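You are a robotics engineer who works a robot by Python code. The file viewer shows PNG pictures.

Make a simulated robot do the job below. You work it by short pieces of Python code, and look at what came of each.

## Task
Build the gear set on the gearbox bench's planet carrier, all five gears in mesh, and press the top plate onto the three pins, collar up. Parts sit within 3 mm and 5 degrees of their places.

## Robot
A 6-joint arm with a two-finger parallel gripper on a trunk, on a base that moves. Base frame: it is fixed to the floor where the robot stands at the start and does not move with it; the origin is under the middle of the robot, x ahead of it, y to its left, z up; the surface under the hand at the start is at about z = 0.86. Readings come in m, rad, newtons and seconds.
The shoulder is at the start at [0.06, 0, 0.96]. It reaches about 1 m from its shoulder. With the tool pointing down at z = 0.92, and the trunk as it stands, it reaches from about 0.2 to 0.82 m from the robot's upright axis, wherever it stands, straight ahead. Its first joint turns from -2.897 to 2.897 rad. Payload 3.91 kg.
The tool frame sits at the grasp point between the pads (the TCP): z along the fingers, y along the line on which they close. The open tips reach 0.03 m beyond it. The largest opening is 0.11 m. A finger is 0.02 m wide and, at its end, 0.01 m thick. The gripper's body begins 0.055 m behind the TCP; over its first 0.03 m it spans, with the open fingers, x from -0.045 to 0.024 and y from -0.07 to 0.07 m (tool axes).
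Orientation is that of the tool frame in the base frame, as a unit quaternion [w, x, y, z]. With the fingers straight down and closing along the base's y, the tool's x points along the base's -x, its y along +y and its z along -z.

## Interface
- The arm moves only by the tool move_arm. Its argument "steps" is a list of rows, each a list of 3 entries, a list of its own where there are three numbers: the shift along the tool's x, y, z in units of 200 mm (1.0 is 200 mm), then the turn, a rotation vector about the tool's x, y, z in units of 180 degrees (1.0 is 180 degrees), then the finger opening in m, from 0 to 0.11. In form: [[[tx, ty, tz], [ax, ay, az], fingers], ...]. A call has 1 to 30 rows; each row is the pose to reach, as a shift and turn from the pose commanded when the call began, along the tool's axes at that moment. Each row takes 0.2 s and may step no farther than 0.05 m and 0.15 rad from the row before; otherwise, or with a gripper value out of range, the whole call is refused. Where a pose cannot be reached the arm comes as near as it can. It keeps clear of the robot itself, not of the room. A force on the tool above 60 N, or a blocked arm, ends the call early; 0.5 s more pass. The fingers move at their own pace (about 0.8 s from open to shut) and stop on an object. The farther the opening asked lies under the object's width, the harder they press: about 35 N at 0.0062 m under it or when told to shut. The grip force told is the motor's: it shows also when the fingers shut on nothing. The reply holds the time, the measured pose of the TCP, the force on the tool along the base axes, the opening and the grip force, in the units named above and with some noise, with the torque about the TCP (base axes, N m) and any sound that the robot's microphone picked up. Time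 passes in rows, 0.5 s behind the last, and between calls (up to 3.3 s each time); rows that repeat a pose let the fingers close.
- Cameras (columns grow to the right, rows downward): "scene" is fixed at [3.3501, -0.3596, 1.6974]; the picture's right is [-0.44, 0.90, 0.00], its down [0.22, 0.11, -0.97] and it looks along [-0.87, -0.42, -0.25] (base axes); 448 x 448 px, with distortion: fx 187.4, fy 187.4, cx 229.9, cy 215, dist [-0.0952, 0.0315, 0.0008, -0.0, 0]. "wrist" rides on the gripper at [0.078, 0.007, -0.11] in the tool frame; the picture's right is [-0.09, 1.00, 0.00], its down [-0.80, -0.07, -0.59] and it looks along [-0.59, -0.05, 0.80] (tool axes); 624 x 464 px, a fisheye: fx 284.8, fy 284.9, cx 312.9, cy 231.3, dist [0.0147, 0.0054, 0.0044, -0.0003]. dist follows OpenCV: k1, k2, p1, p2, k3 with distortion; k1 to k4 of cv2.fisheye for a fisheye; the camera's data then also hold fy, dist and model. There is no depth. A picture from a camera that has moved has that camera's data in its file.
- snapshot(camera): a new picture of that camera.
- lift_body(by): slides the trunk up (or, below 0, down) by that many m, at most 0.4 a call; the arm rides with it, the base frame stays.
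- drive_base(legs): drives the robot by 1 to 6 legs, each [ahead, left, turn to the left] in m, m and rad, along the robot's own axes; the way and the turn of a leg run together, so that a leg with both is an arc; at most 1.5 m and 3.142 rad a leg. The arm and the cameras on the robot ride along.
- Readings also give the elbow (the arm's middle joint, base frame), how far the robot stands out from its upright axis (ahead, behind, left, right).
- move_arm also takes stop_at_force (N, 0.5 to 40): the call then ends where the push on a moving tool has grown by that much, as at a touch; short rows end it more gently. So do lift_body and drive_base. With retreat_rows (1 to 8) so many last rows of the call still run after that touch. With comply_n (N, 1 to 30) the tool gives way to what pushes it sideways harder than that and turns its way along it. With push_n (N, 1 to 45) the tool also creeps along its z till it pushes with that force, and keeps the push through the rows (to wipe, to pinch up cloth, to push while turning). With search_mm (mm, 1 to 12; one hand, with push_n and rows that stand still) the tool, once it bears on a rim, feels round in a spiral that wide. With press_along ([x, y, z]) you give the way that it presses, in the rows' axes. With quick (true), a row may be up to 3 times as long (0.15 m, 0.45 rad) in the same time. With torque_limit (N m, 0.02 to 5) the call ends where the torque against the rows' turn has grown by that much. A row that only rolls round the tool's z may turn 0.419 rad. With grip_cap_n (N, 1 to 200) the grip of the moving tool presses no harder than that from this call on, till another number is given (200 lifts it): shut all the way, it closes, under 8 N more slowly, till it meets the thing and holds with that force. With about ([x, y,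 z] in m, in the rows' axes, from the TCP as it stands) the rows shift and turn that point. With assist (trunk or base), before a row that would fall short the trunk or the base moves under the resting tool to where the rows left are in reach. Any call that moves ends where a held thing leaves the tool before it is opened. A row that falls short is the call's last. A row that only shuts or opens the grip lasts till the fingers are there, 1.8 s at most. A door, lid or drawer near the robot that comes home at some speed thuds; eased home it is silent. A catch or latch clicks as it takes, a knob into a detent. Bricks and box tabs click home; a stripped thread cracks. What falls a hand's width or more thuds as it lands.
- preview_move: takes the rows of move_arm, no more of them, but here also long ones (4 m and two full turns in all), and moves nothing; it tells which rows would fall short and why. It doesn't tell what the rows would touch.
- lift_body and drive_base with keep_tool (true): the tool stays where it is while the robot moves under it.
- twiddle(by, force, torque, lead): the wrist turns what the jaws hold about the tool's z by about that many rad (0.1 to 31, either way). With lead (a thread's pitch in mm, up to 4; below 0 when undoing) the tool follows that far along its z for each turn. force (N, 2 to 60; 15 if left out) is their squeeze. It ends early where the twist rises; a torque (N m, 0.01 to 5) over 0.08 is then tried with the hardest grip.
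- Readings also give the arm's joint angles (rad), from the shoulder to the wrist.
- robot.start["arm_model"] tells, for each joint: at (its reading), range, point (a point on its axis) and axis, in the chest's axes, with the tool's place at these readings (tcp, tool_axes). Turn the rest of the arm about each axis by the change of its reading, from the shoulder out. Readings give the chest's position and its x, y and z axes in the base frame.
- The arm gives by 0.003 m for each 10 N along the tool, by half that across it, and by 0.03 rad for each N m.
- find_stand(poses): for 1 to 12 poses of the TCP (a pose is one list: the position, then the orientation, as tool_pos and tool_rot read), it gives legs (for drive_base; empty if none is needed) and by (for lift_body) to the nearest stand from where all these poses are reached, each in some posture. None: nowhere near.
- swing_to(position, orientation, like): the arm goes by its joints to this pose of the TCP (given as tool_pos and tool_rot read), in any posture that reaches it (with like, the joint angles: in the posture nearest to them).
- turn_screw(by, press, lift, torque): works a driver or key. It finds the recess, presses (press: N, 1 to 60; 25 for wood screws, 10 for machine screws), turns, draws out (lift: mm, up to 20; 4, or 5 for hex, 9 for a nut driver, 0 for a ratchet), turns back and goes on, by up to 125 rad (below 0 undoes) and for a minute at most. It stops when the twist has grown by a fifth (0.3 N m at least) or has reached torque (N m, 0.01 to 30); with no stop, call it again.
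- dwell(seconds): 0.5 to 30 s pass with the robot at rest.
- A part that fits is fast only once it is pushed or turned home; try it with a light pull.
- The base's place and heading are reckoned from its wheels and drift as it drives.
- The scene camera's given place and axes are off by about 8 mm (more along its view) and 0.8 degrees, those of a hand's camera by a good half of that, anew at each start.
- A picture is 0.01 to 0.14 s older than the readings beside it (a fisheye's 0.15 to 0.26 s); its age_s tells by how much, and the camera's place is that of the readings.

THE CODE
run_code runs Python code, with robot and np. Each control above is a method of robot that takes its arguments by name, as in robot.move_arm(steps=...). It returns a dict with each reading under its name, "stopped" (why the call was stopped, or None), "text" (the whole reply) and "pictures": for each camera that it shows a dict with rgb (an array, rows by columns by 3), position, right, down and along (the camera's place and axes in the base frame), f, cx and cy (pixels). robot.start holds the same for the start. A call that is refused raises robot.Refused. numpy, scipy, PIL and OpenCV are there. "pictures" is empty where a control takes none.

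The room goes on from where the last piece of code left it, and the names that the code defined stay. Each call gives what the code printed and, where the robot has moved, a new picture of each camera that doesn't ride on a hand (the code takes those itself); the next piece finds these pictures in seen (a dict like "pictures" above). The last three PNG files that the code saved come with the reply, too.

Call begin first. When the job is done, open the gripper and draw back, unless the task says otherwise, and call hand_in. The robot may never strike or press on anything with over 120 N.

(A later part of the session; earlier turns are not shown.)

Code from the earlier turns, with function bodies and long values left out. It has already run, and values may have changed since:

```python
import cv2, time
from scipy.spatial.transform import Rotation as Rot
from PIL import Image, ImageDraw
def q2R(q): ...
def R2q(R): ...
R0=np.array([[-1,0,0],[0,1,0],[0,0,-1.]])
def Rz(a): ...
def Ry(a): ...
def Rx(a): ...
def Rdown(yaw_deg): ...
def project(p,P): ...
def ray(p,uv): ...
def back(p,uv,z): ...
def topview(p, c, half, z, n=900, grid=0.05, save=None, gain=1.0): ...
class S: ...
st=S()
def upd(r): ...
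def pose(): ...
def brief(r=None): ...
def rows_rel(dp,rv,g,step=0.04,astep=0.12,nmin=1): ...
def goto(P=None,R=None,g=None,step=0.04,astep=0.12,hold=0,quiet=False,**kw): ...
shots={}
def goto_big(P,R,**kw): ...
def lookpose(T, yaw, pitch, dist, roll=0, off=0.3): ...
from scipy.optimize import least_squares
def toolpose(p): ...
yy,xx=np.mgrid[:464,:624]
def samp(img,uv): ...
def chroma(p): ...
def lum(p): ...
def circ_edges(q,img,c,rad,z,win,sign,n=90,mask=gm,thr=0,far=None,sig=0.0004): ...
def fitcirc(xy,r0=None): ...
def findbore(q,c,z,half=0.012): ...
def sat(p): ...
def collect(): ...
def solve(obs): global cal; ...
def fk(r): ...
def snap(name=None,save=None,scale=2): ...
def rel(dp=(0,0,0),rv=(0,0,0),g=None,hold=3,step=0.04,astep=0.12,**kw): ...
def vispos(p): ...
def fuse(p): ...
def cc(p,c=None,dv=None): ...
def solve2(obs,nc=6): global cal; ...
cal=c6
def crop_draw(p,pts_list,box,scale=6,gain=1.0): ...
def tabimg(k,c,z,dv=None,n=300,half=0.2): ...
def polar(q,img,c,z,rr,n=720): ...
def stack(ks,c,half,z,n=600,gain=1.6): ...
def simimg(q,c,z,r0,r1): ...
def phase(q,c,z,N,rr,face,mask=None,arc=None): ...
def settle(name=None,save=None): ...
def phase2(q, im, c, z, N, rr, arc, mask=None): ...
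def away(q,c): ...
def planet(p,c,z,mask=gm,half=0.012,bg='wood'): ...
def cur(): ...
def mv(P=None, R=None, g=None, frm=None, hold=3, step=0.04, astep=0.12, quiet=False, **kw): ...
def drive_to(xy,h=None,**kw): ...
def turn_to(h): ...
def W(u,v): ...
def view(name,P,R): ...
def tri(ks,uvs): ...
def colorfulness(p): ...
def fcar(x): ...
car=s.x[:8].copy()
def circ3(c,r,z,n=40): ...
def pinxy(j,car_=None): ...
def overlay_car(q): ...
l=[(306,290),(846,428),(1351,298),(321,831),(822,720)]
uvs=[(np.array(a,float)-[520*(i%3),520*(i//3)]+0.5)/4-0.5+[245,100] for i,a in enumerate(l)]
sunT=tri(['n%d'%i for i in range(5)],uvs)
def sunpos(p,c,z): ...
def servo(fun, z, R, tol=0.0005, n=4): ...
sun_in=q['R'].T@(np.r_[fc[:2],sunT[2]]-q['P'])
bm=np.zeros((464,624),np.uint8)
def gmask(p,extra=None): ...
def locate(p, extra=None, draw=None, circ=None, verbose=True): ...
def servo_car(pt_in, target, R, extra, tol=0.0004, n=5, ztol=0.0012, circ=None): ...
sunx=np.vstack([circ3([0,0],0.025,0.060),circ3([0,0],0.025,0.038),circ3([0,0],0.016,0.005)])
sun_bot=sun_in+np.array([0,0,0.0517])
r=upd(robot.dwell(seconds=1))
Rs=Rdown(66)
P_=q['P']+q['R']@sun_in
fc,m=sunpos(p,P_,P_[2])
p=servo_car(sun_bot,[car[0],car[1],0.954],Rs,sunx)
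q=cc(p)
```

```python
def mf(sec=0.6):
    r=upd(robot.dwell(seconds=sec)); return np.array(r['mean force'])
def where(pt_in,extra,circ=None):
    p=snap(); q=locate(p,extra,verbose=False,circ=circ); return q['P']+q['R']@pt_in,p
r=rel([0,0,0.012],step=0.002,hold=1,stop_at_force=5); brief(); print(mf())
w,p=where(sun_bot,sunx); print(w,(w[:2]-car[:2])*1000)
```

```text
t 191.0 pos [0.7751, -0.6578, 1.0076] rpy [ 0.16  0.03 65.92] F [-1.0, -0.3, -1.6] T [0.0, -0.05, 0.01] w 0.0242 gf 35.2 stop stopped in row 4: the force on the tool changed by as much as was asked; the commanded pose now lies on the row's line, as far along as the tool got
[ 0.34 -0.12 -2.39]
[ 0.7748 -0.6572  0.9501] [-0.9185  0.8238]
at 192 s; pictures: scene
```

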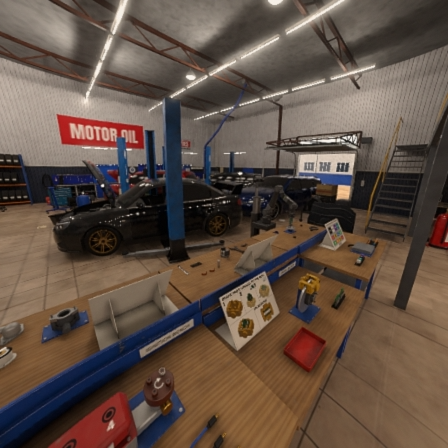

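```python
p=servo_car(sun_bot,[car[0],car[1],0.951],Rs,sunx,tol=0.0004)
def still(n=3): return [[[0,0,0],[0,0,0],st.grip]]*n
r=upd(robot.move_arm(steps=still(5),push_n=8,search_mm=3)); print(r['text'])
print(mf()); w,p=where(sun_bot,sunx); print(w,(w[:2]-car[:2])*1000); q=cc(p)
Image.fromarray(crop_draw(p,overlay_car(q)+[(p['edges'],'yellow')],(190,50,440,300),scale=4)).save('t.png')
```

```text
locate n 98 dv [ 0.03  0.41  0.95 -0.19  0.07  0.  ] med 0.11
  servo [ 0.88 -0.87  0.93] [-0.02 -0.22  0.08]
  locate n 98 dv [-0.16  0.28  0.48 -0.22  0.2   0.  ] med 0.1
  servo [ 0.54  0.17 -0.39] [ 0.02 -0.18  0.09]
  locate n 99 dv [ 0.65 -0.14 -0.27 -0.35 -0.07 -0.  ] med 0.11
  servo [-0.53  0.21  0.2 ] [ 0.   -0.17  0.06]
  locate n 98 dv [ 0.14  0.    1.35 -0.2   0.09 -0.  ] med 0.13
  servo [-0.73  0.64 -0.43] [-0.02 -0.18  0.08]
  locate n 96 dv [-0.46  0.74 -0.45 -0.14  0.34  0.  ] med 0.1
  servo [0.76 0.29 0.28] [-0.04 -0.18  0.06]
time: 205.4
tool_pos: [0.7756, -0.6584, 0.98]
tool_rot: [-0.004, -0.546, 0.838, 0.002]
ft_force: [-4.1, 2.2, -0.5]
mean force: [1.77, -0.63, 2.98]
torque: [0.02, 0.04, 0.02]
gripper_width: 0.0242
gripper_force: 34.9
joint angles: [0.127, 0.62, 0.0, 1.504, 0.009, 1.019, -0.099]
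elbow: [0.582, -0.873, 1.4181]
joints allow a turn about the tool's z of: [2.967, -2.793]
the tool went since the first touch: [0.0007, -0.0003, 0.0001]
trunk travel left (down, up): [-0.453, 0.087]
robot x, y, heading: [0.4582, -1.1071, 1.187]
stands out: [0.594, 0.28, 0.28, 0.28]
chest position: [0.4589, -1.1088, 1.0373]
chest axes: [[0.3761, 0.9266, -0.0011], [-0.9266, 0.3761, -0.0002], [0.0003, 0.0011, 1.0]]
stopped in row 5: it sank and bears again, or is held from two sides; the commanded pose is now the measured one
[-4.11  1.34 -0.25]
[ 0.7758 -0.6586  0.9207] [ 0.0886 -0.5789]
at 206 s; pictures: scene, t.png
```

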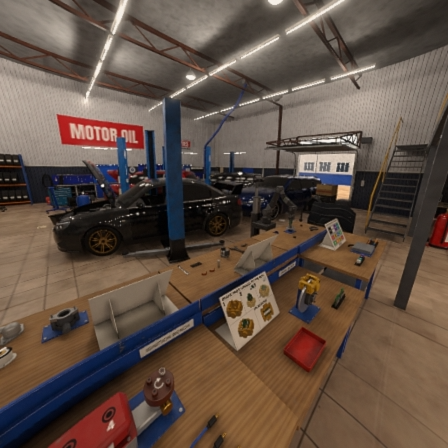

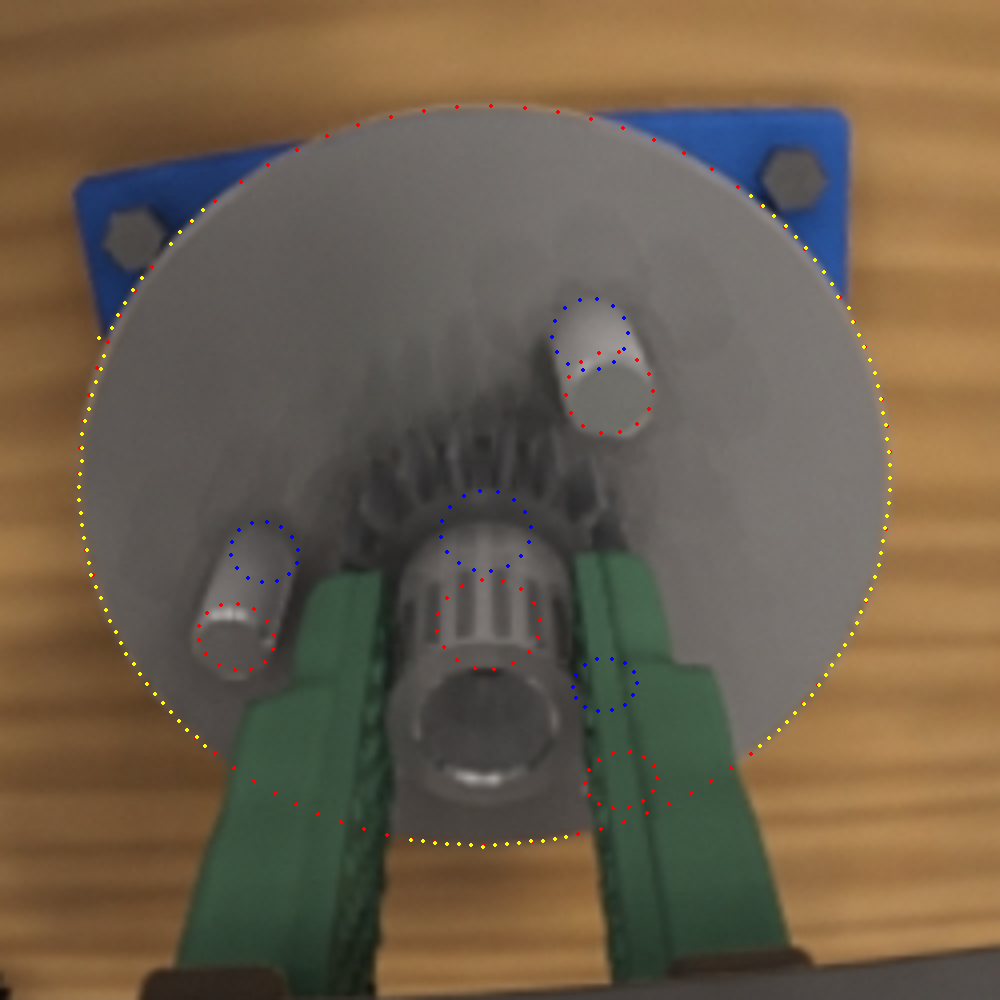

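```python
rel(g=0.034,hold=3); brief(); rel([0,0,-0.06],step=0.015); brief()
rel(g=0.11,hold=2)
def topshot(name,yaw=66,d=0.205):
    P,R=lookpose(np.array([car[0],car[1],0.94]),yaw,19,d,0,0.3); print(P)
    p=view(name,P,R); locate(p); return p
p=topshot('o0'); q=cc(p)
print(q['position'],sunpos(p,car[:2],0.9717))
for rr in (np.arange(0.0175,0.0195,0.0004),np.arange(0.0195,0.0215,0.0004)): print(phase2(q,-lum(q),car,0.9395,18,rr,(0,180)),phase2(q,-lum(q),car,0.9395,18,rr,(180,180)))
topview(q,car[:2],0.075,0.94,save='t.png',grid=0,gain=1.3);
```

```text
t 207.6 pos [0.7755, -0.6588, 0.9802] rpy [ 0.28  0.23 66.08] F [-0.3, 0.6, 1.1] T [0.03, -0.03, 0.01] w 0.0341 gf 0.1 stop None
t 209.1 pos [0.776, -0.6605, 1.0386] rpy [ 0.28  0.23 66.08] F [0.4, 0.4, -0.4] T [-0.02, 0.0, -0.01] w 0.0341 gf 0.1 stop None
[ 0.7972 -0.6269  1.0156]
t 212.2 pos [0.7983, -0.6277, 1.0146] rpy [ 0.18 18.84 66.12] F [0.1, 0.2, -0.7] T [-0.02, -0.01, -0.05] w 0.1099 gf 0.0 stop None
  locate n 179 dv [-0.25 -0.2   0.64 -0.1   0.06 -0.01] med 0.11
[ 0.7753 -0.6634  1.1395] (array([ 0.7764, -0.6577,  0.008 ]), np.float64(0.00019434819710738337))
(14.98, 1.199) (14.42, 0.505)
(13.95, 2.416) (13.16, 1.942)
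at 213 s; pictures: scene, t.png
```

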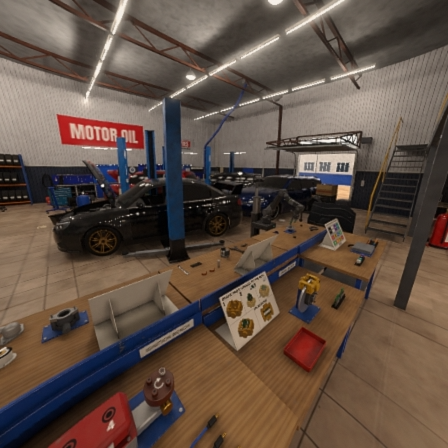

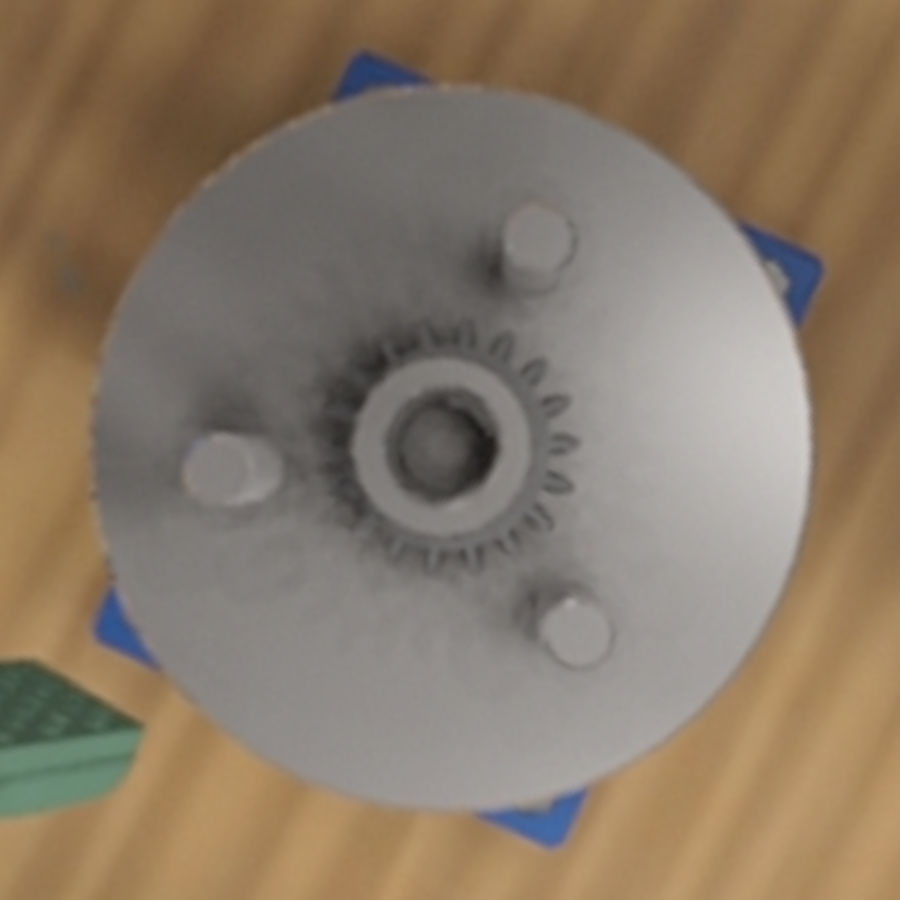

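```python
def planet_hover(c,yaw0,tag):
    mv([c[0],c[1],1.02],Rdown(yaw0),g=0.056)
    p=settle(); c,_,ph,_=planet(p,c,0.880,None,half=0.02); print(c,ph)
    mv([c[0],c[1],0.935],Rdown(yaw0),step=0.03)
    p=settle(tag); c,r_,ph,_=planet(p,c,0.880,None); print(c,r_,ph)
    yaw=yaw0+((ph[0]-90-yaw0+12)%24-12); print('yaw',yaw)
    return c,yaw
def planet_grip(c,yaw,tag):
    mv([c[0],c[1],0.915],Rdown(yaw))
    p=servo(lambda p:planet(p,c,0.880,None)[0],0.915,Rdown(yaw),tol=0.001,n=3)
    rel([0,0,0.021],step=0.007,stop_at_force=8); brief()
    p=servo(lambda p:planet(p,c,0.880,None)[0],0.8940,Rdown(yaw),tol=0.0007,n=4)
    r=rel(g=0.0,hold=5,grip_cap_n=35); brief()
    p=settle(tag); q=cc(p); c2,r_,ph,_=planet(p,c,0.880,None)
    top_in=q['R'].T@(np.r_[c2,0.880]-q['P']); yw=Rot.from_matrix(q['R']@R0.T).as_euler('xyz',degrees=True)[2]
    ph_in=(ph[0]-yw)%24
    print('in hand',top_in*1000,r_,ph,'tooth rel. yaw',ph_in)
    Image.fromarray(p['rgb']).resize((1248,928),Image.LANCZOS).save('w.png')
    return top_in,ph_in
mv([0.65,-0.60,1.06],Rdown(80))
cA,yawA=planet_hover(np.array([0.414,-0.513]),90,'pa0')
Image.fromarray(shots['pa0']['rgb']).resize((1248,928),Image.LANCZOS).save('w.png')
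```

```text
t 214.8 pos [0.6511, -0.5984, 1.0635] rpy [-0.01  0.16 80.18] F [-0.1, 0.9, -0.1] T [0.0, -0.02, 0.02] w 0.1099 gf 0.0 stop None
t 217.5 pos [0.4126, -0.5127, 1.0168] rpy [-0.24 -0.08 90.  ] F [-0.6, -0.1, 1.0] T [0.0, -0.04, -0.01] w 0.0563 gf 0.0 stop None
[ 0.416  -0.5172] (12.94, 6.946)
t 219.3 pos [0.415, -0.5153, 0.9375] rpy [ 0.16  0.32 89.84] F [0.3, 0.3, -0.4] T [0.03, -0.02, 0.01] w 0.0563 gf 0.1 stop None
[ 0.4155 -0.5183] 0.00758 (13.09, 6.316)
yaw 91.09
at 220 s; pictures: scene, w.png
```

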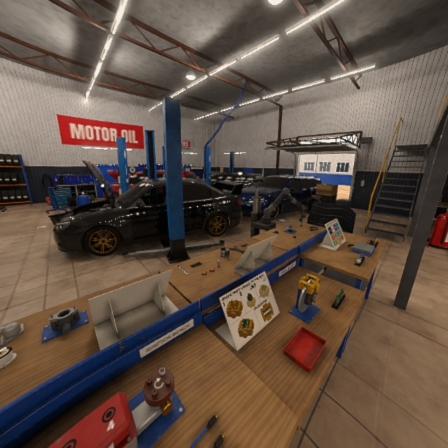

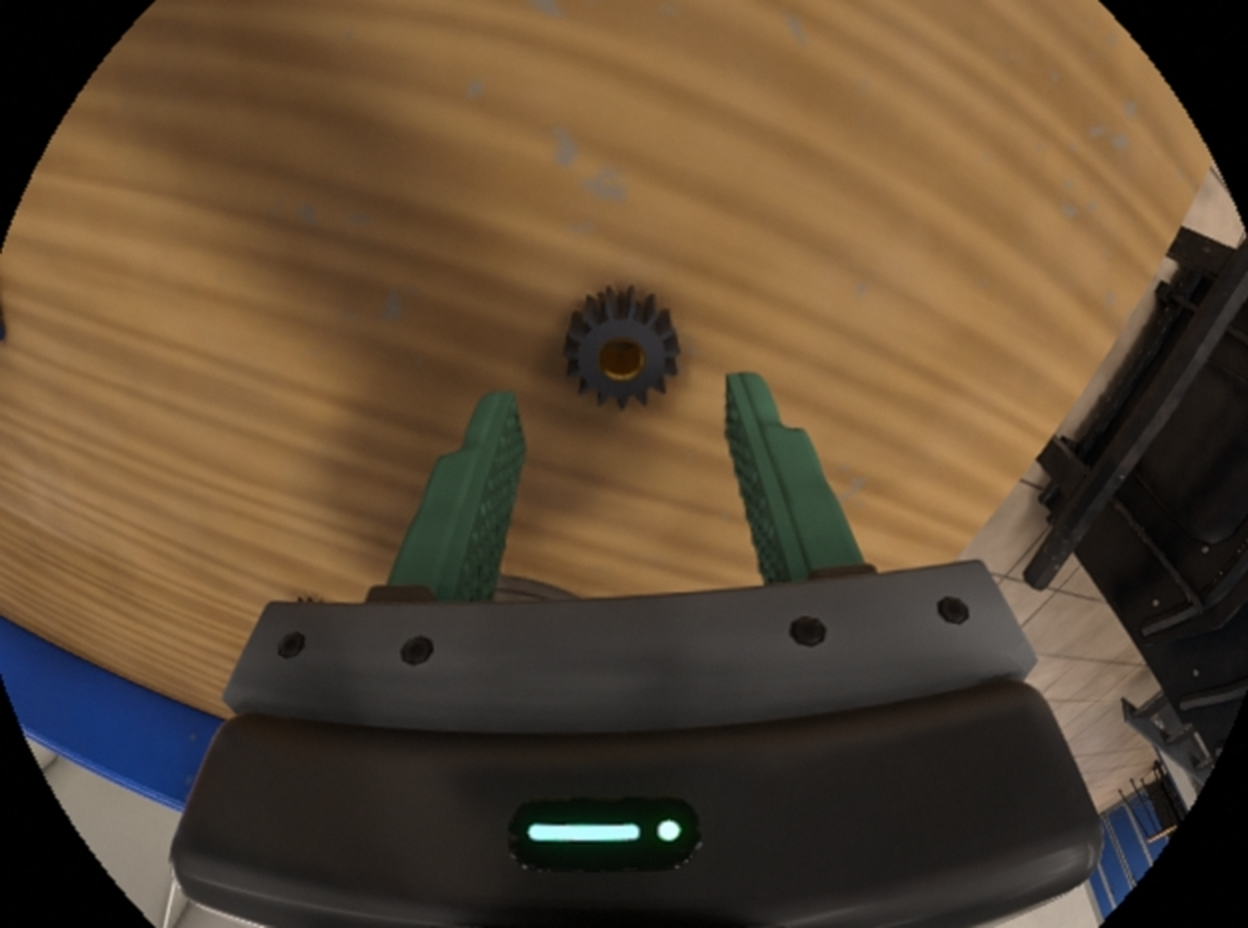

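```python
top_in,ph_in=planet_grip(cA,yawA,'pa1')
plx=np.vstack([circ3([0,0],0.022,0.036),circ3([0,0],0.022,0.012)])
rel([0,0,-0.14],step=0.03); brief()
def mesh_yaw(j,ths,ph_in):
    al=np.degrees(car[4])+120*j
    thp=al-1.2*((ths-al+10)%20-10)
    y0=(al+180-60+180)%360-180+60
    return y0+((thp-ph_in-y0+12)%24-12)
j=2; yw=mesh_yaw(j,13,ph_in); print(yw)
pin=pinxy(j); bot_in=top_in+[0,0,0.02]
mv([pin[0],pin[1],1.035],Rdown(yw))
mv([pin[0],pin[1],0.99],Rdown(yw),step=0.02)
p=settle('pa2'); q=locate(p,plx)
print('sun phase',phase2(q,lum(q),car,0.940,18,np.arange(0.0175,0.0195,0.0004),(away(q,car)+180,90),gmask(p,plx)))
Image.fromarray(crop_draw(p,overlay_car(q)+[(p['edges'],'yellow')],(190,70,440,320),scale=4,gain=1.3)).save('t.png')
```

```text
t 220.7 pos [0.4153, -0.5187, 0.9154] rpy [ 0.    0.   91.13] F [-0.5, 0.2, -0.2] T [-0.02, -0.02, -0.03] w 0.0563 gf 0.1 stop None
  servo [ 1.34  0.41 -0.83] [-0.05  0.04 -0.08]
  servo [-1.19  0.41  0.52] [-0.02  0.   -0.06]
  servo [-0.23  0.47  1.43] [-0.05  0.05 -0.1 ]
t 225.6 pos [0.4157, -0.518, 0.8932] rpy [ 0.    0.   91.13] F [-0.1, 0.4, 0.6] T [-0.01, -0.01, -0.01] w 0.0563 gf 0.1 stop None
  servo [-0.49  0.42  0.79] [-0.04 -0.01 -0.08]
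t 227.9 pos [0.4159, -0.5179, 0.8934] rpy [-0.08 -0.08 91.13] F [1.2, -0.1, 0.3] T [-0.02, 0.01, 0.02] w 0.0366 gf 34.7 stop None
in hand [-0.1891 -0.4974 13.3269] 0.00755 (13.16, 6.901) tooth rel. yaw 17.983903448190162
t 230.1 pos [0.416, -0.5186, 1.0333] rpy [-0.   -0.16 91.13] F [-0.3, 0.1, -0.7] T [-0.02, 0.03, -0.01] w 0.0366 gf 35.3 stop None
32.52140072966324
t 233.8 pos [0.7457, -0.6795, 1.0299] rpy [-0.08  0.14 32.52] F [1.0, -0.1, -1.6] T [0.0, 0.0, -0.01] w 0.0366 gf 35.4 stop None
t 234.9 pos [0.7465, -0.6809, 0.9897] rpy [ 0.03  0.11 32.52] F [-0.4, 0.7, -1.0] T [-0.01, 0.03, -0.02] w 0.0366 gf 34.8 stop None
  locate n 74 dv [ 1.38  0.44  0.48 -0.15  0.26 -0.05] med 0.18
sun phase (0.0, 0.0)
at 235 s; pictures: scene, w.png, t.png
```

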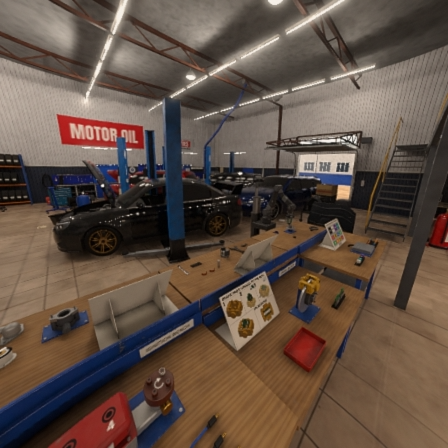

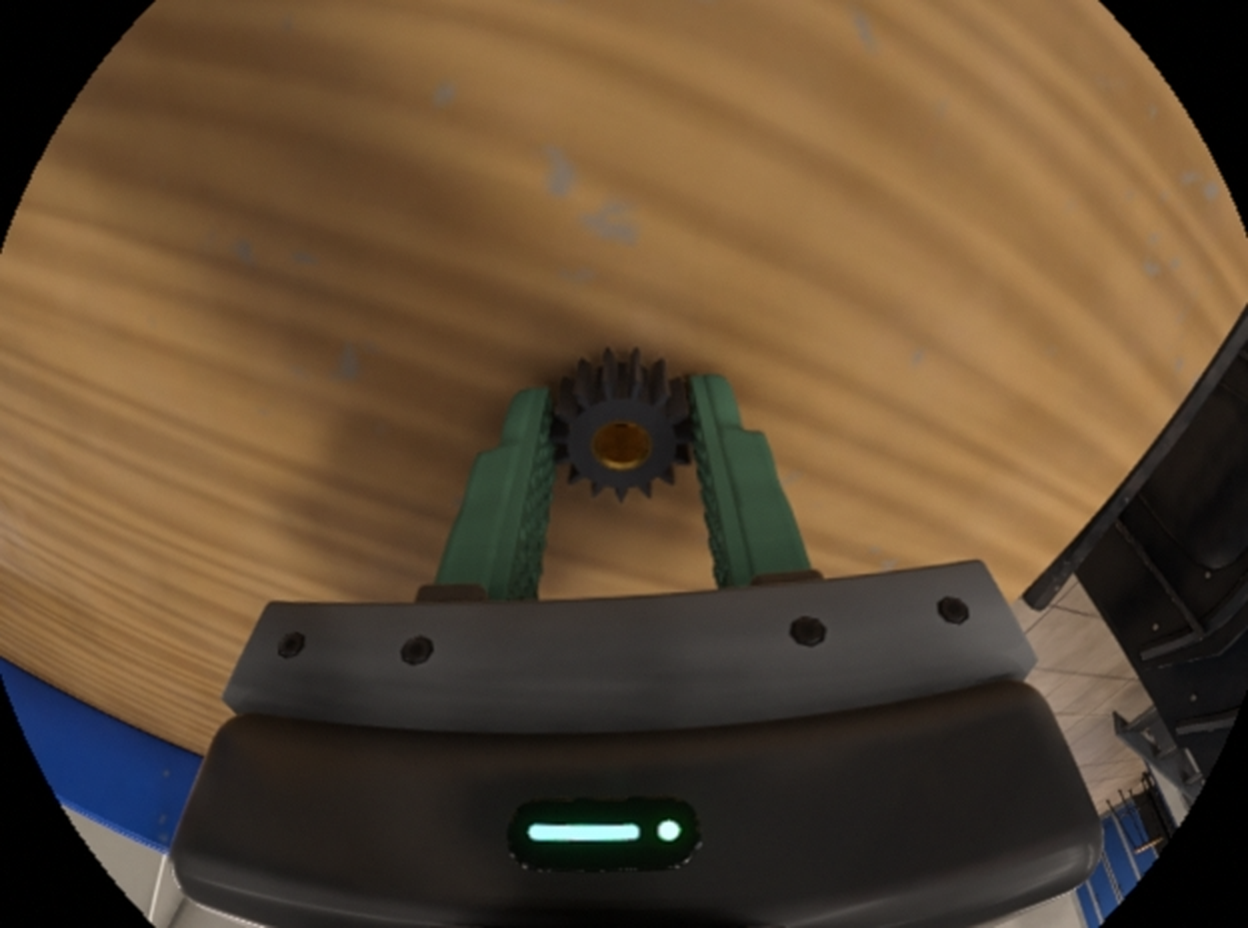

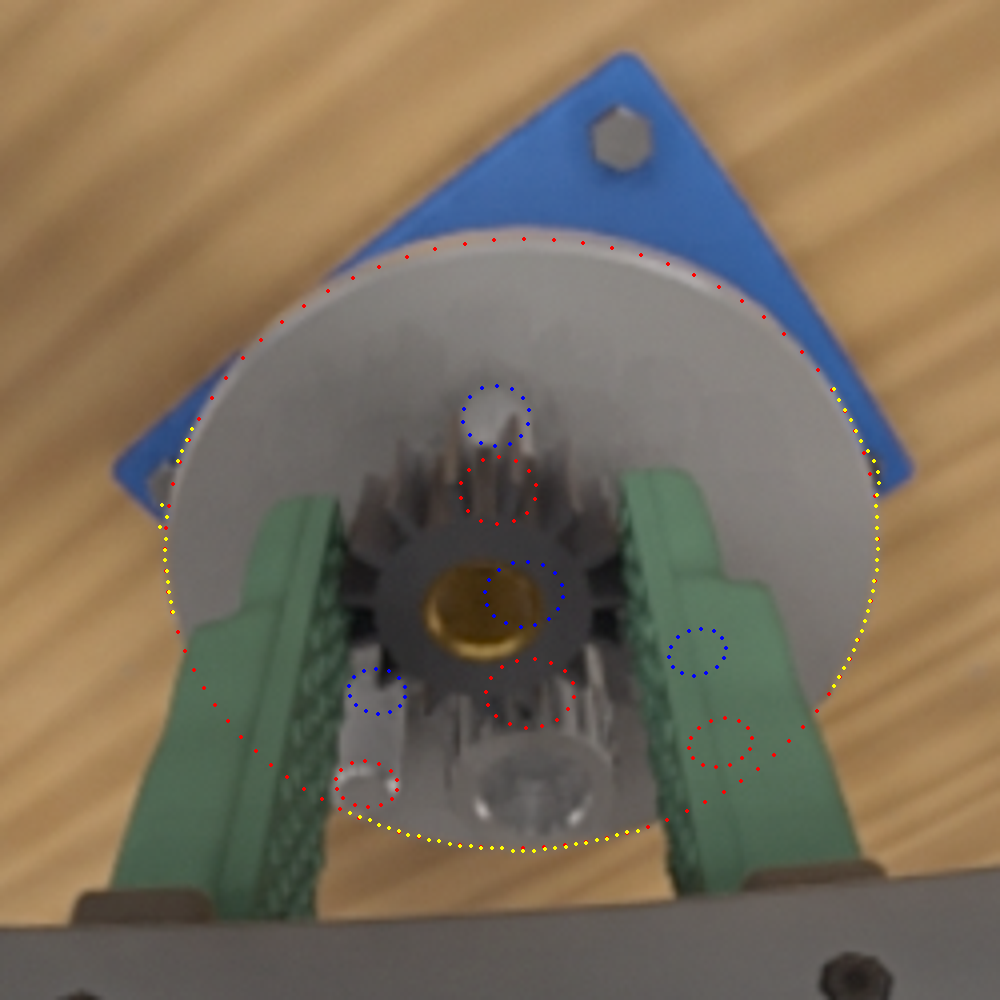

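```python
p=servo_car(bot_in,[pin[0],pin[1],0.9505],Rdown(yw),plx,tol=0.0006,n=4)
r=upd(robot.move_arm(steps=still(5),push_n=8,search_mm=3)); brief(); print([l for l in r['text'].split('\n') if 'touch' in l or 'sound' in l])
print(mf()); w,p=where(bot_in,plx); print(w,(w[:2]-pin)*1000); q=cc(p)
Image.fromarray(crop_draw(p,overlay_car(q)+[(p['edges'],'yellow')],(190,70,440,320),scale=4,gain=1.3)).save('t.png')
```

```text
locate n 75 dv [ 1.5   0.58  0.43  0.18  0.32 -0.05] med 0.15
  servo [-1.84  1.57 -6.02] [ 0.07 -0.08 -0.01]
  locate n 62 dv [ 1.35 -0.18 -0.03  0.02  0.39 -0.1 ] med 0.13
  servo [ 0.18 -0.49 -1.83] [-0.01 -0.11 -0.01]
  locate n 62 dv [ 1.4  -0.14 -0.08 -0.05  0.21 -0.1 ] med 0.18
  servo [ 0.12 -0.53 -1.83] [-0.   -0.1  -0.01]
  locate n 56 dv [ 0.89 -0.34 -0.16 -0.16  0.41 -0.08] med 0.15
  servo [ 0.07 -0.15 -0.75] [ 0.05 -0.09 -0.01]
t 257.2 pos [0.7461, -0.6793, 0.9537] rpy [-0.41  0.24 33.13] F [-4.3, -3.3, 1.0] T [0.0, 0.07, 0.06] w 0.0366 gf 34.6 stop stopped in row 5: it sank and bears again, or is held from two sides; the commanded pose is now the measured one
['the tool went since the first touch: [0.0002, -0.0001, -0.0001]']
[-4.45 -4.06  1.86]
[ 0.7466 -0.6794  0.9208] [ 0.4181 -0.3316]
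at 258 s; pictures: scene, t.png
```

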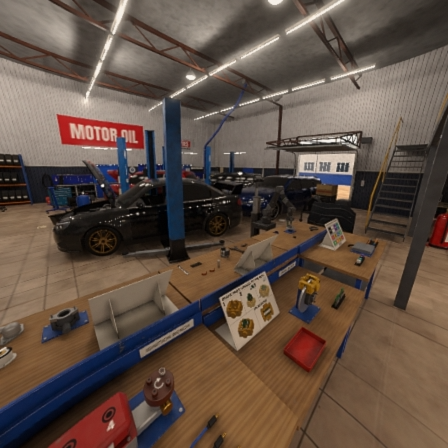

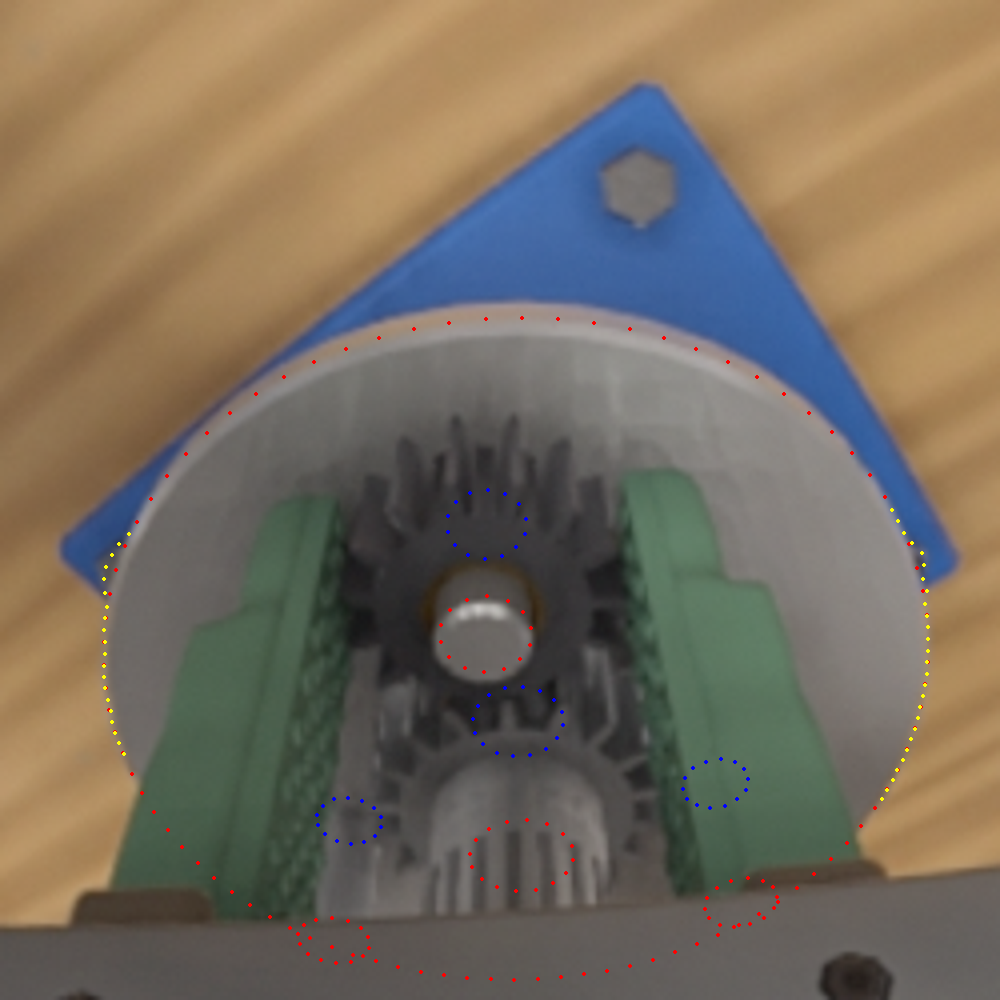

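```python
def release_up(g,up=0.075):
    rel(g=g,hold=3); brief(); rel([0,0,-up],step=0.015); brief(); rel(g=0.11,hold=2)
def phases(p,js):
    q=cc(p); out={}
    out['sun_near']=phase2(q,lum(q),car,0.940,18,np.arange(0.0175,0.0195,0.0004),(away(q,car)+180,90))
    for j in js:
        c=pinxy(j); al=np.degrees(car[4])+120*j
        out[j]=(phase2(q,-lum(q),c,0.9395,15,np.arange(0.0155,0.0182,0.0004),(al,100)),phase2(q,-lum(q),c,0.9395,15,np.arange(0.0155,0.0182,0.0004),(away(q,c),60)))
    return out
release_up(0.046)
p=topshot('o1'); print(phases(p,[2]))
topview(cc(p),car[:2],0.075,0.94,save='t.png',grid=0,gain=1.3);
```

```text
t 260.0 pos [0.7458, -0.6795, 0.9541] rpy [-0.55  0.16 33.13] F [-0.2, 0.1, -0.3] T [0.02, 0.04, -0.03] w 0.0455 gf 0.1 stop None
t 261.7 pos [0.7437, -0.6784, 1.0286] rpy [-0.55  0.16 33.13] F [-0.3, -0.2, 0.0] T [0.0, 0.02, -0.02] w 0.0455 gf 0.0 stop None
[ 0.7972 -0.6269  1.0156]
t 265.2 pos [0.7981, -0.6253, 1.0157] rpy [ 0.13 19.25 65.86] F [0.0, 0.0, 0.0] T [0.01, -0.02, 0.01] w 0.1093 gf 0.0 stop None
  locate n 179 dv [ 0.04 -1.3  -0.22 -0.42 -0.07  0.09] med 0.12
{'sun_near': (3.67, 6.149), 2: ((2.99, 16.254), (2.71, 16.894))}
at 266 s; pictures: scene, t.png
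```

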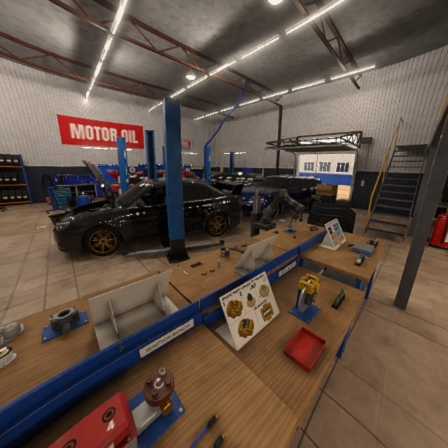

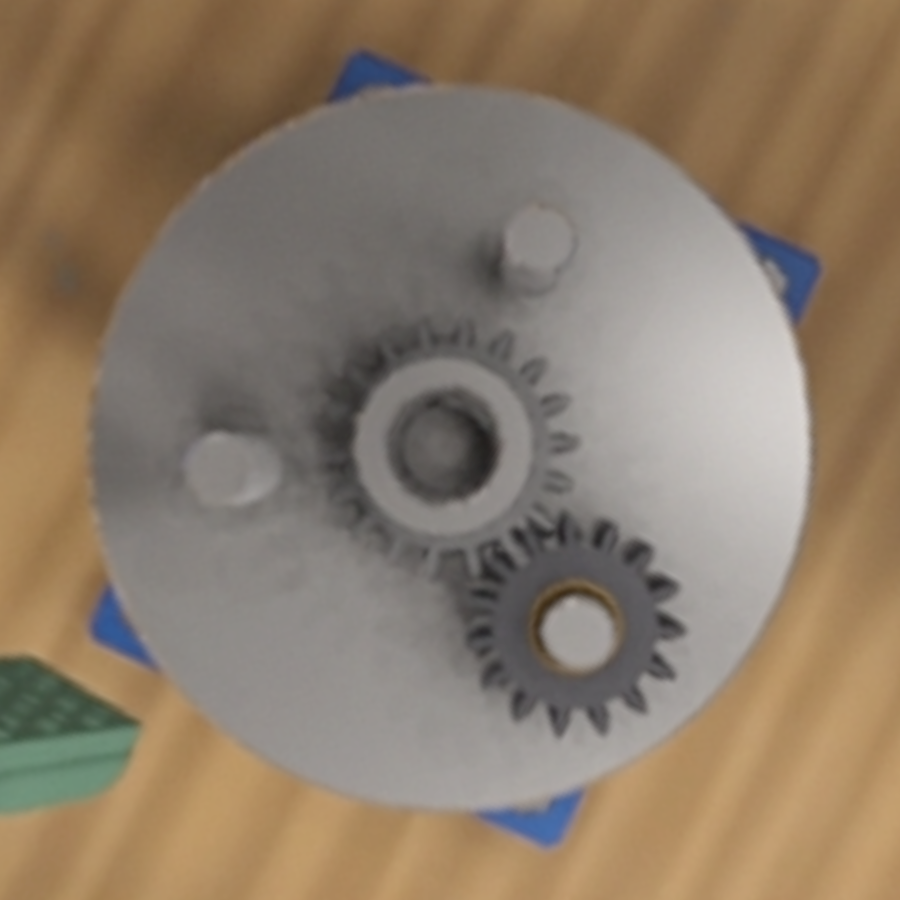

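```python
mv([0.72,-0.54,1.05],Rdown(80))
cB,yawB=planet_hover(np.array([0.607,-0.368]),125,'pb0')
Image.fromarray(shots['pb0']['rgb']).resize((1248,928),Image.LANCZOS).save('w.png')
```

```text
t 267.2 pos [0.7203, -0.5428, 1.0491] rpy [-0.4  -0.11 80.35] F [0.8, -0.2, 0.0] T [0.04, 0.0, -0.02] w 0.1093 gf 0.0 stop None
t 269.9 pos [0.6087, -0.3647, 1.0209] rpy [  0.05  -0.1  124.62] F [0.0, -0.5, 0.6] T [0.0, 0.01, 0.01] w 0.0553 gf 0.2 stop None
[ 0.604  -0.3696] (23.54, 8.737)
t 271.7 pos [0.6016, -0.3688, 0.9356] rpy [  0.1    0.05 125.08] F [0.4, 0.2, 0.2] T [0.01, -0.03, 0.0] w 0.0553 gf 0.0 stop None
[ 0.603  -0.3702] 0.00771 (23.92, 12.084)
yaw 125.92000000000002
at 272 s; pictures: scene, w.png
```

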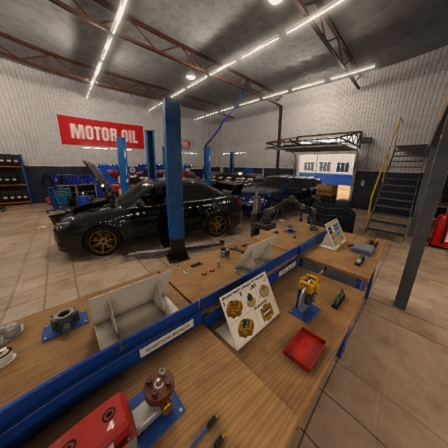

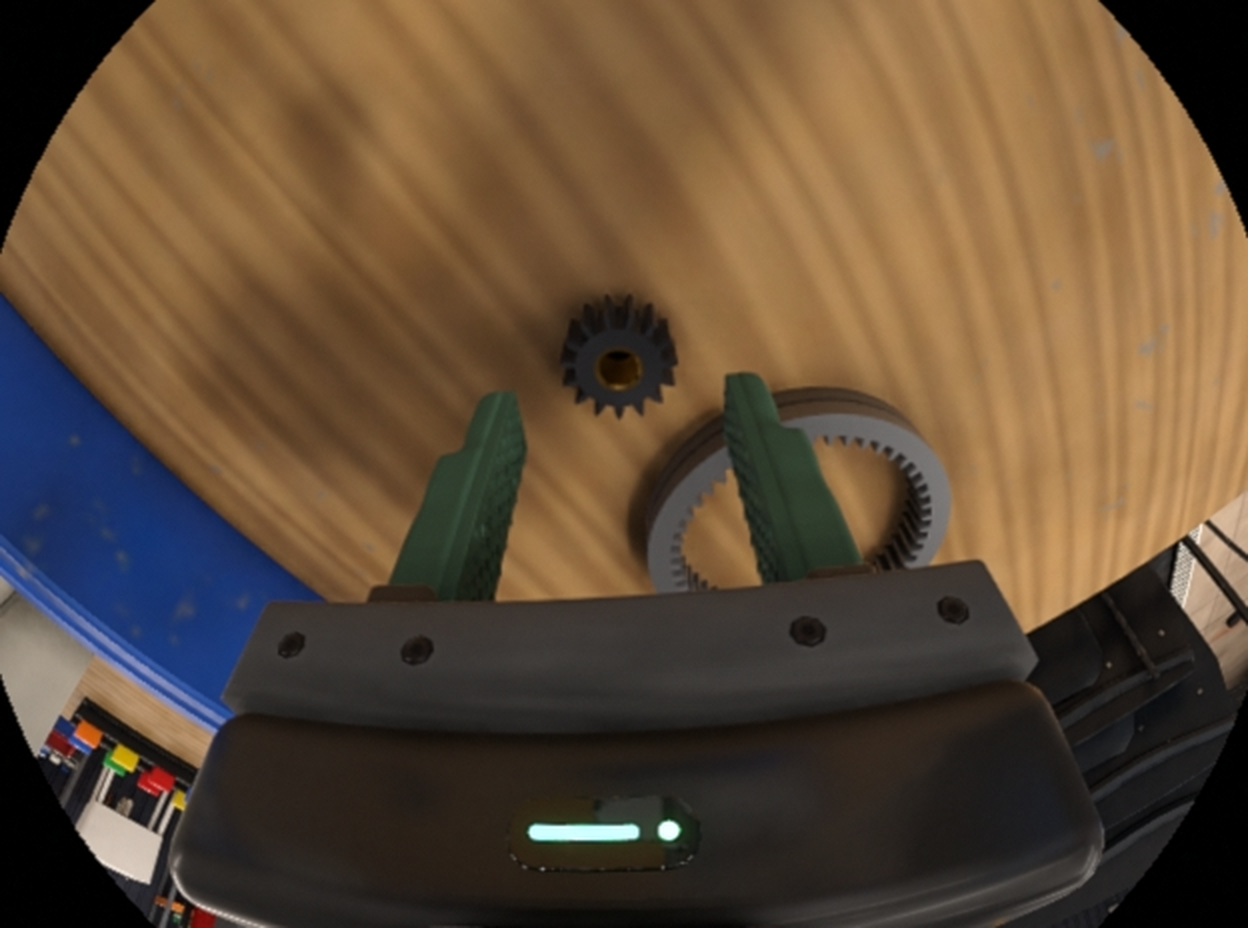

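```python
top_in,ph_in=planet_grip(cB,yawB,'pb1')
rel([0,0,-0.14],step=0.03); brief()
j=0; yw=mesh_yaw(j,12.8,ph_in); print(yw)
pin=pinxy(j); bot_in=top_in+[0,0,0.02]
mv([pin[0],pin[1],1.035],Rdown(yw))
mv([pin[0],pin[1],0.99],Rdown(yw),step=0.02)
p=servo_car(bot_in,[pin[0],pin[1],0.952],Rdown(yw),plx,tol=0.0006,n=4); q=cc(p)
Image.fromarray(crop_draw(p,overlay_car(q)+[(p['edges'],'yellow')],(190,70,440,320),scale=4,gain=1.3)).save('t.png')
```

```text
t 273.1 pos [0.6054, -0.3703, 0.915] rpy [  0.2    0.1  126.15] F [0.6, 1.1, 0.2] T [0.0, -0.01, -0.02] w 0.0553 gf 0.0 stop None
  servo [-0.86  0.86 -0.35] [ 0.18 -0.11 -0.22]
  servo [-0.7   0.92 -0.28] [-0.22  0.13  0.18]
  servo [ 0.77  0.07 -0.83] [-0.25  0.11  0.15]
t 278.0 pos [0.6049, -0.3694, 0.8949] rpy [ -0.2   -0.1  125.74] F [-0.5, 0.3, -0.3] T [0.01, 0.0, 0.01] w 0.0553 gf 0.1 stop None
  servo [-0.45 -0.33 -0.52] [-0.21  0.13  0.13]
t 280.5 pos [0.6053, -0.369, 0.8951] rpy [ -0.21   0.15 126.1 ] F [-0.3, -0.2, -1.1] T [0.01, -0.01, -0.02] w 0.0367 gf 34.8 stop None
in hand [-0.2772 -0.4531 14.9472] 0.00713 (23.57, 9.782) tooth rel. yaw 17.48607942518774
t 282.7 pos [0.603, -0.3698, 1.0366] rpy [ -0.21   0.15 126.1 ] F [-0.7, -0.2, -0.7] T [0.0, -0.01, 0.01] w 0.0367 gf 35.2 stop None
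153.25922475266566
t 286.0 pos [0.8053, -0.6746, 1.0301] rpy [ -0.03  -0.36 153.18] F [0.6, -0.7, -0.4] T [-0.01, 0.0, -0.01] w 0.0367 gf 35.2 stop None
t 287.1 pos [0.809, -0.6726, 0.9936] rpy [  0.06   0.25 153.18] F [-0.6, 0.9, -1.8] T [-0.02, 0.01, -0.01] w 0.0367 gf 34.9 stop None
  locate n 77 dv [-1.12 -0.16 -0.66  0.33 -0.03  0.06] med 0.1
  servo [ 0.59 -0.39 -5.65] [0.1  0.24 0.02]
  locate n 67 dv [-0.93  0.48  0.09  0.62 -0.08 -0.01] med 0.1
  servo [-0.46 -0.16 -0.54] [0.11 0.24 0.06]
at 289 s; pictures: scene, w.png, t.png
```

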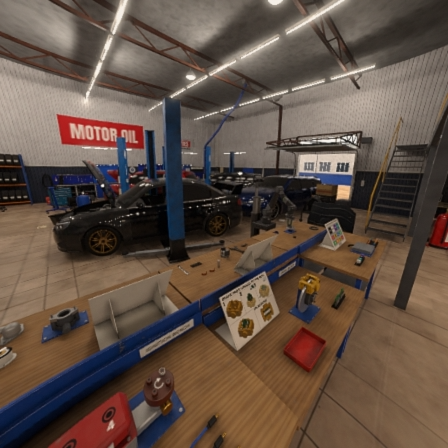

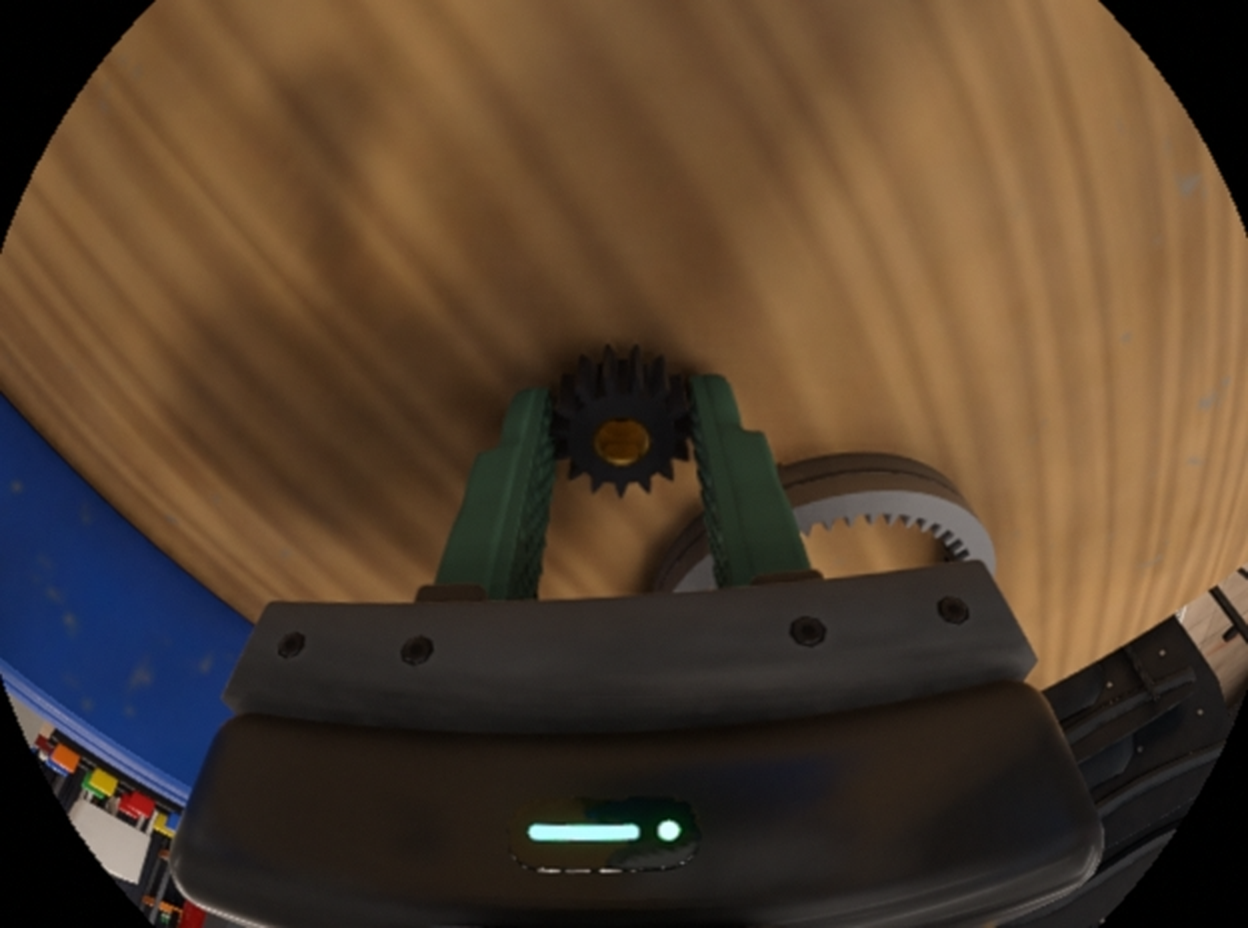

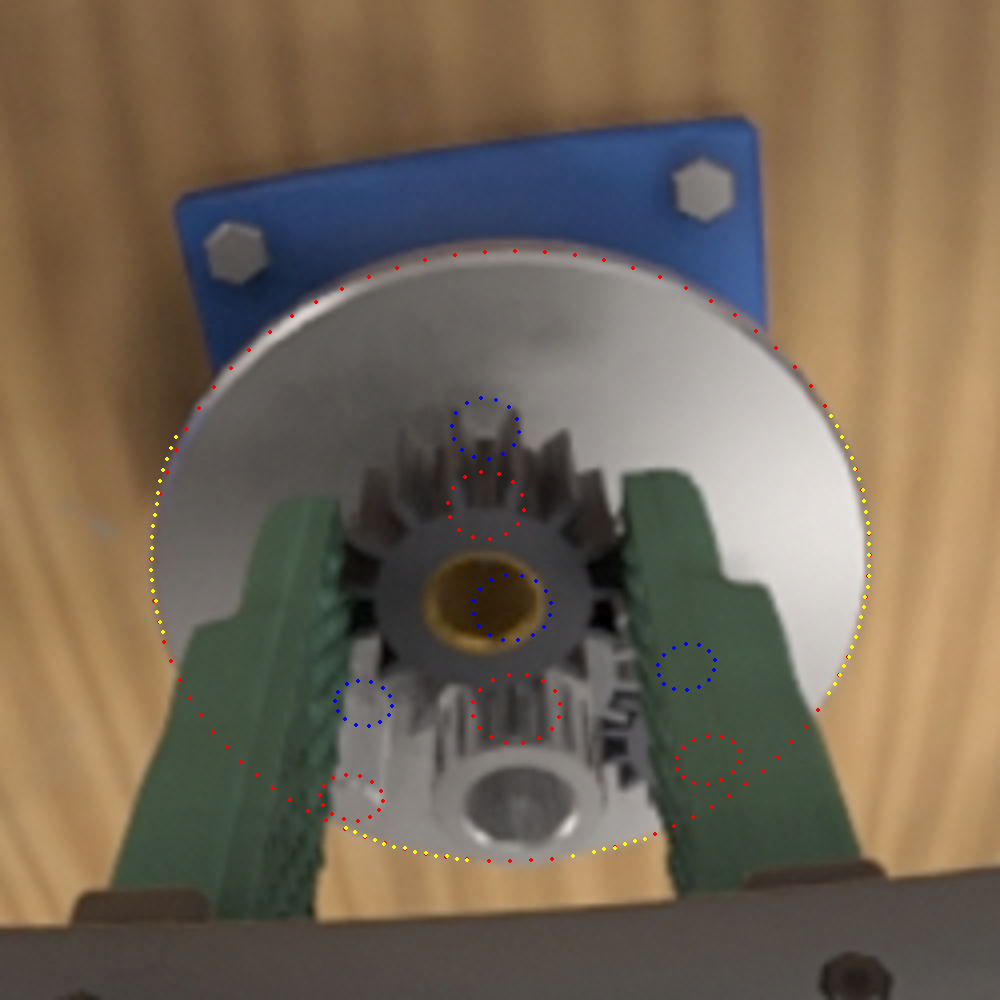

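```python
def push_on(pt,extra,tgt,n=8,s=3):
    r=upd(robot.move_arm(steps=still(5),push_n=n,search_mm=s)); brief(); print([l for l in r['text'].split('\n') if 'touch' in l or 'sound' in l])
    print(mf()); w,p=where(pt,extra); print(w,(w[:2]-tgt[:2])*1000); q=cc(p)
    Image.fromarray(crop_draw(p,[(p['edges'],'yellow')],(190,70,440,320),scale=4,gain=1.3)).save('t.png')
    return w
w=push_on(bot_in,plx,pin)
```

```text
t 296.7 pos [0.8102, -0.6728, 0.9544] rpy [  0.37   0.44 153.18] F [1.0, -3.1, 2.6] T [-0.03, -0.03, -0.01] w 0.0367 gf 35.3 stop stopped in row 5: it sank and bears again, or is held from two sides; the commanded pose is now the measured one
['the tool went since the first touch: [-0.0003, 0.0005, 0.0]']
[ 1.21 -3.99  2.06]
[ 0.8087 -0.6727  0.9204] [-0.0927  0.3433]
at 297 s; pictures: scene, t.png
```

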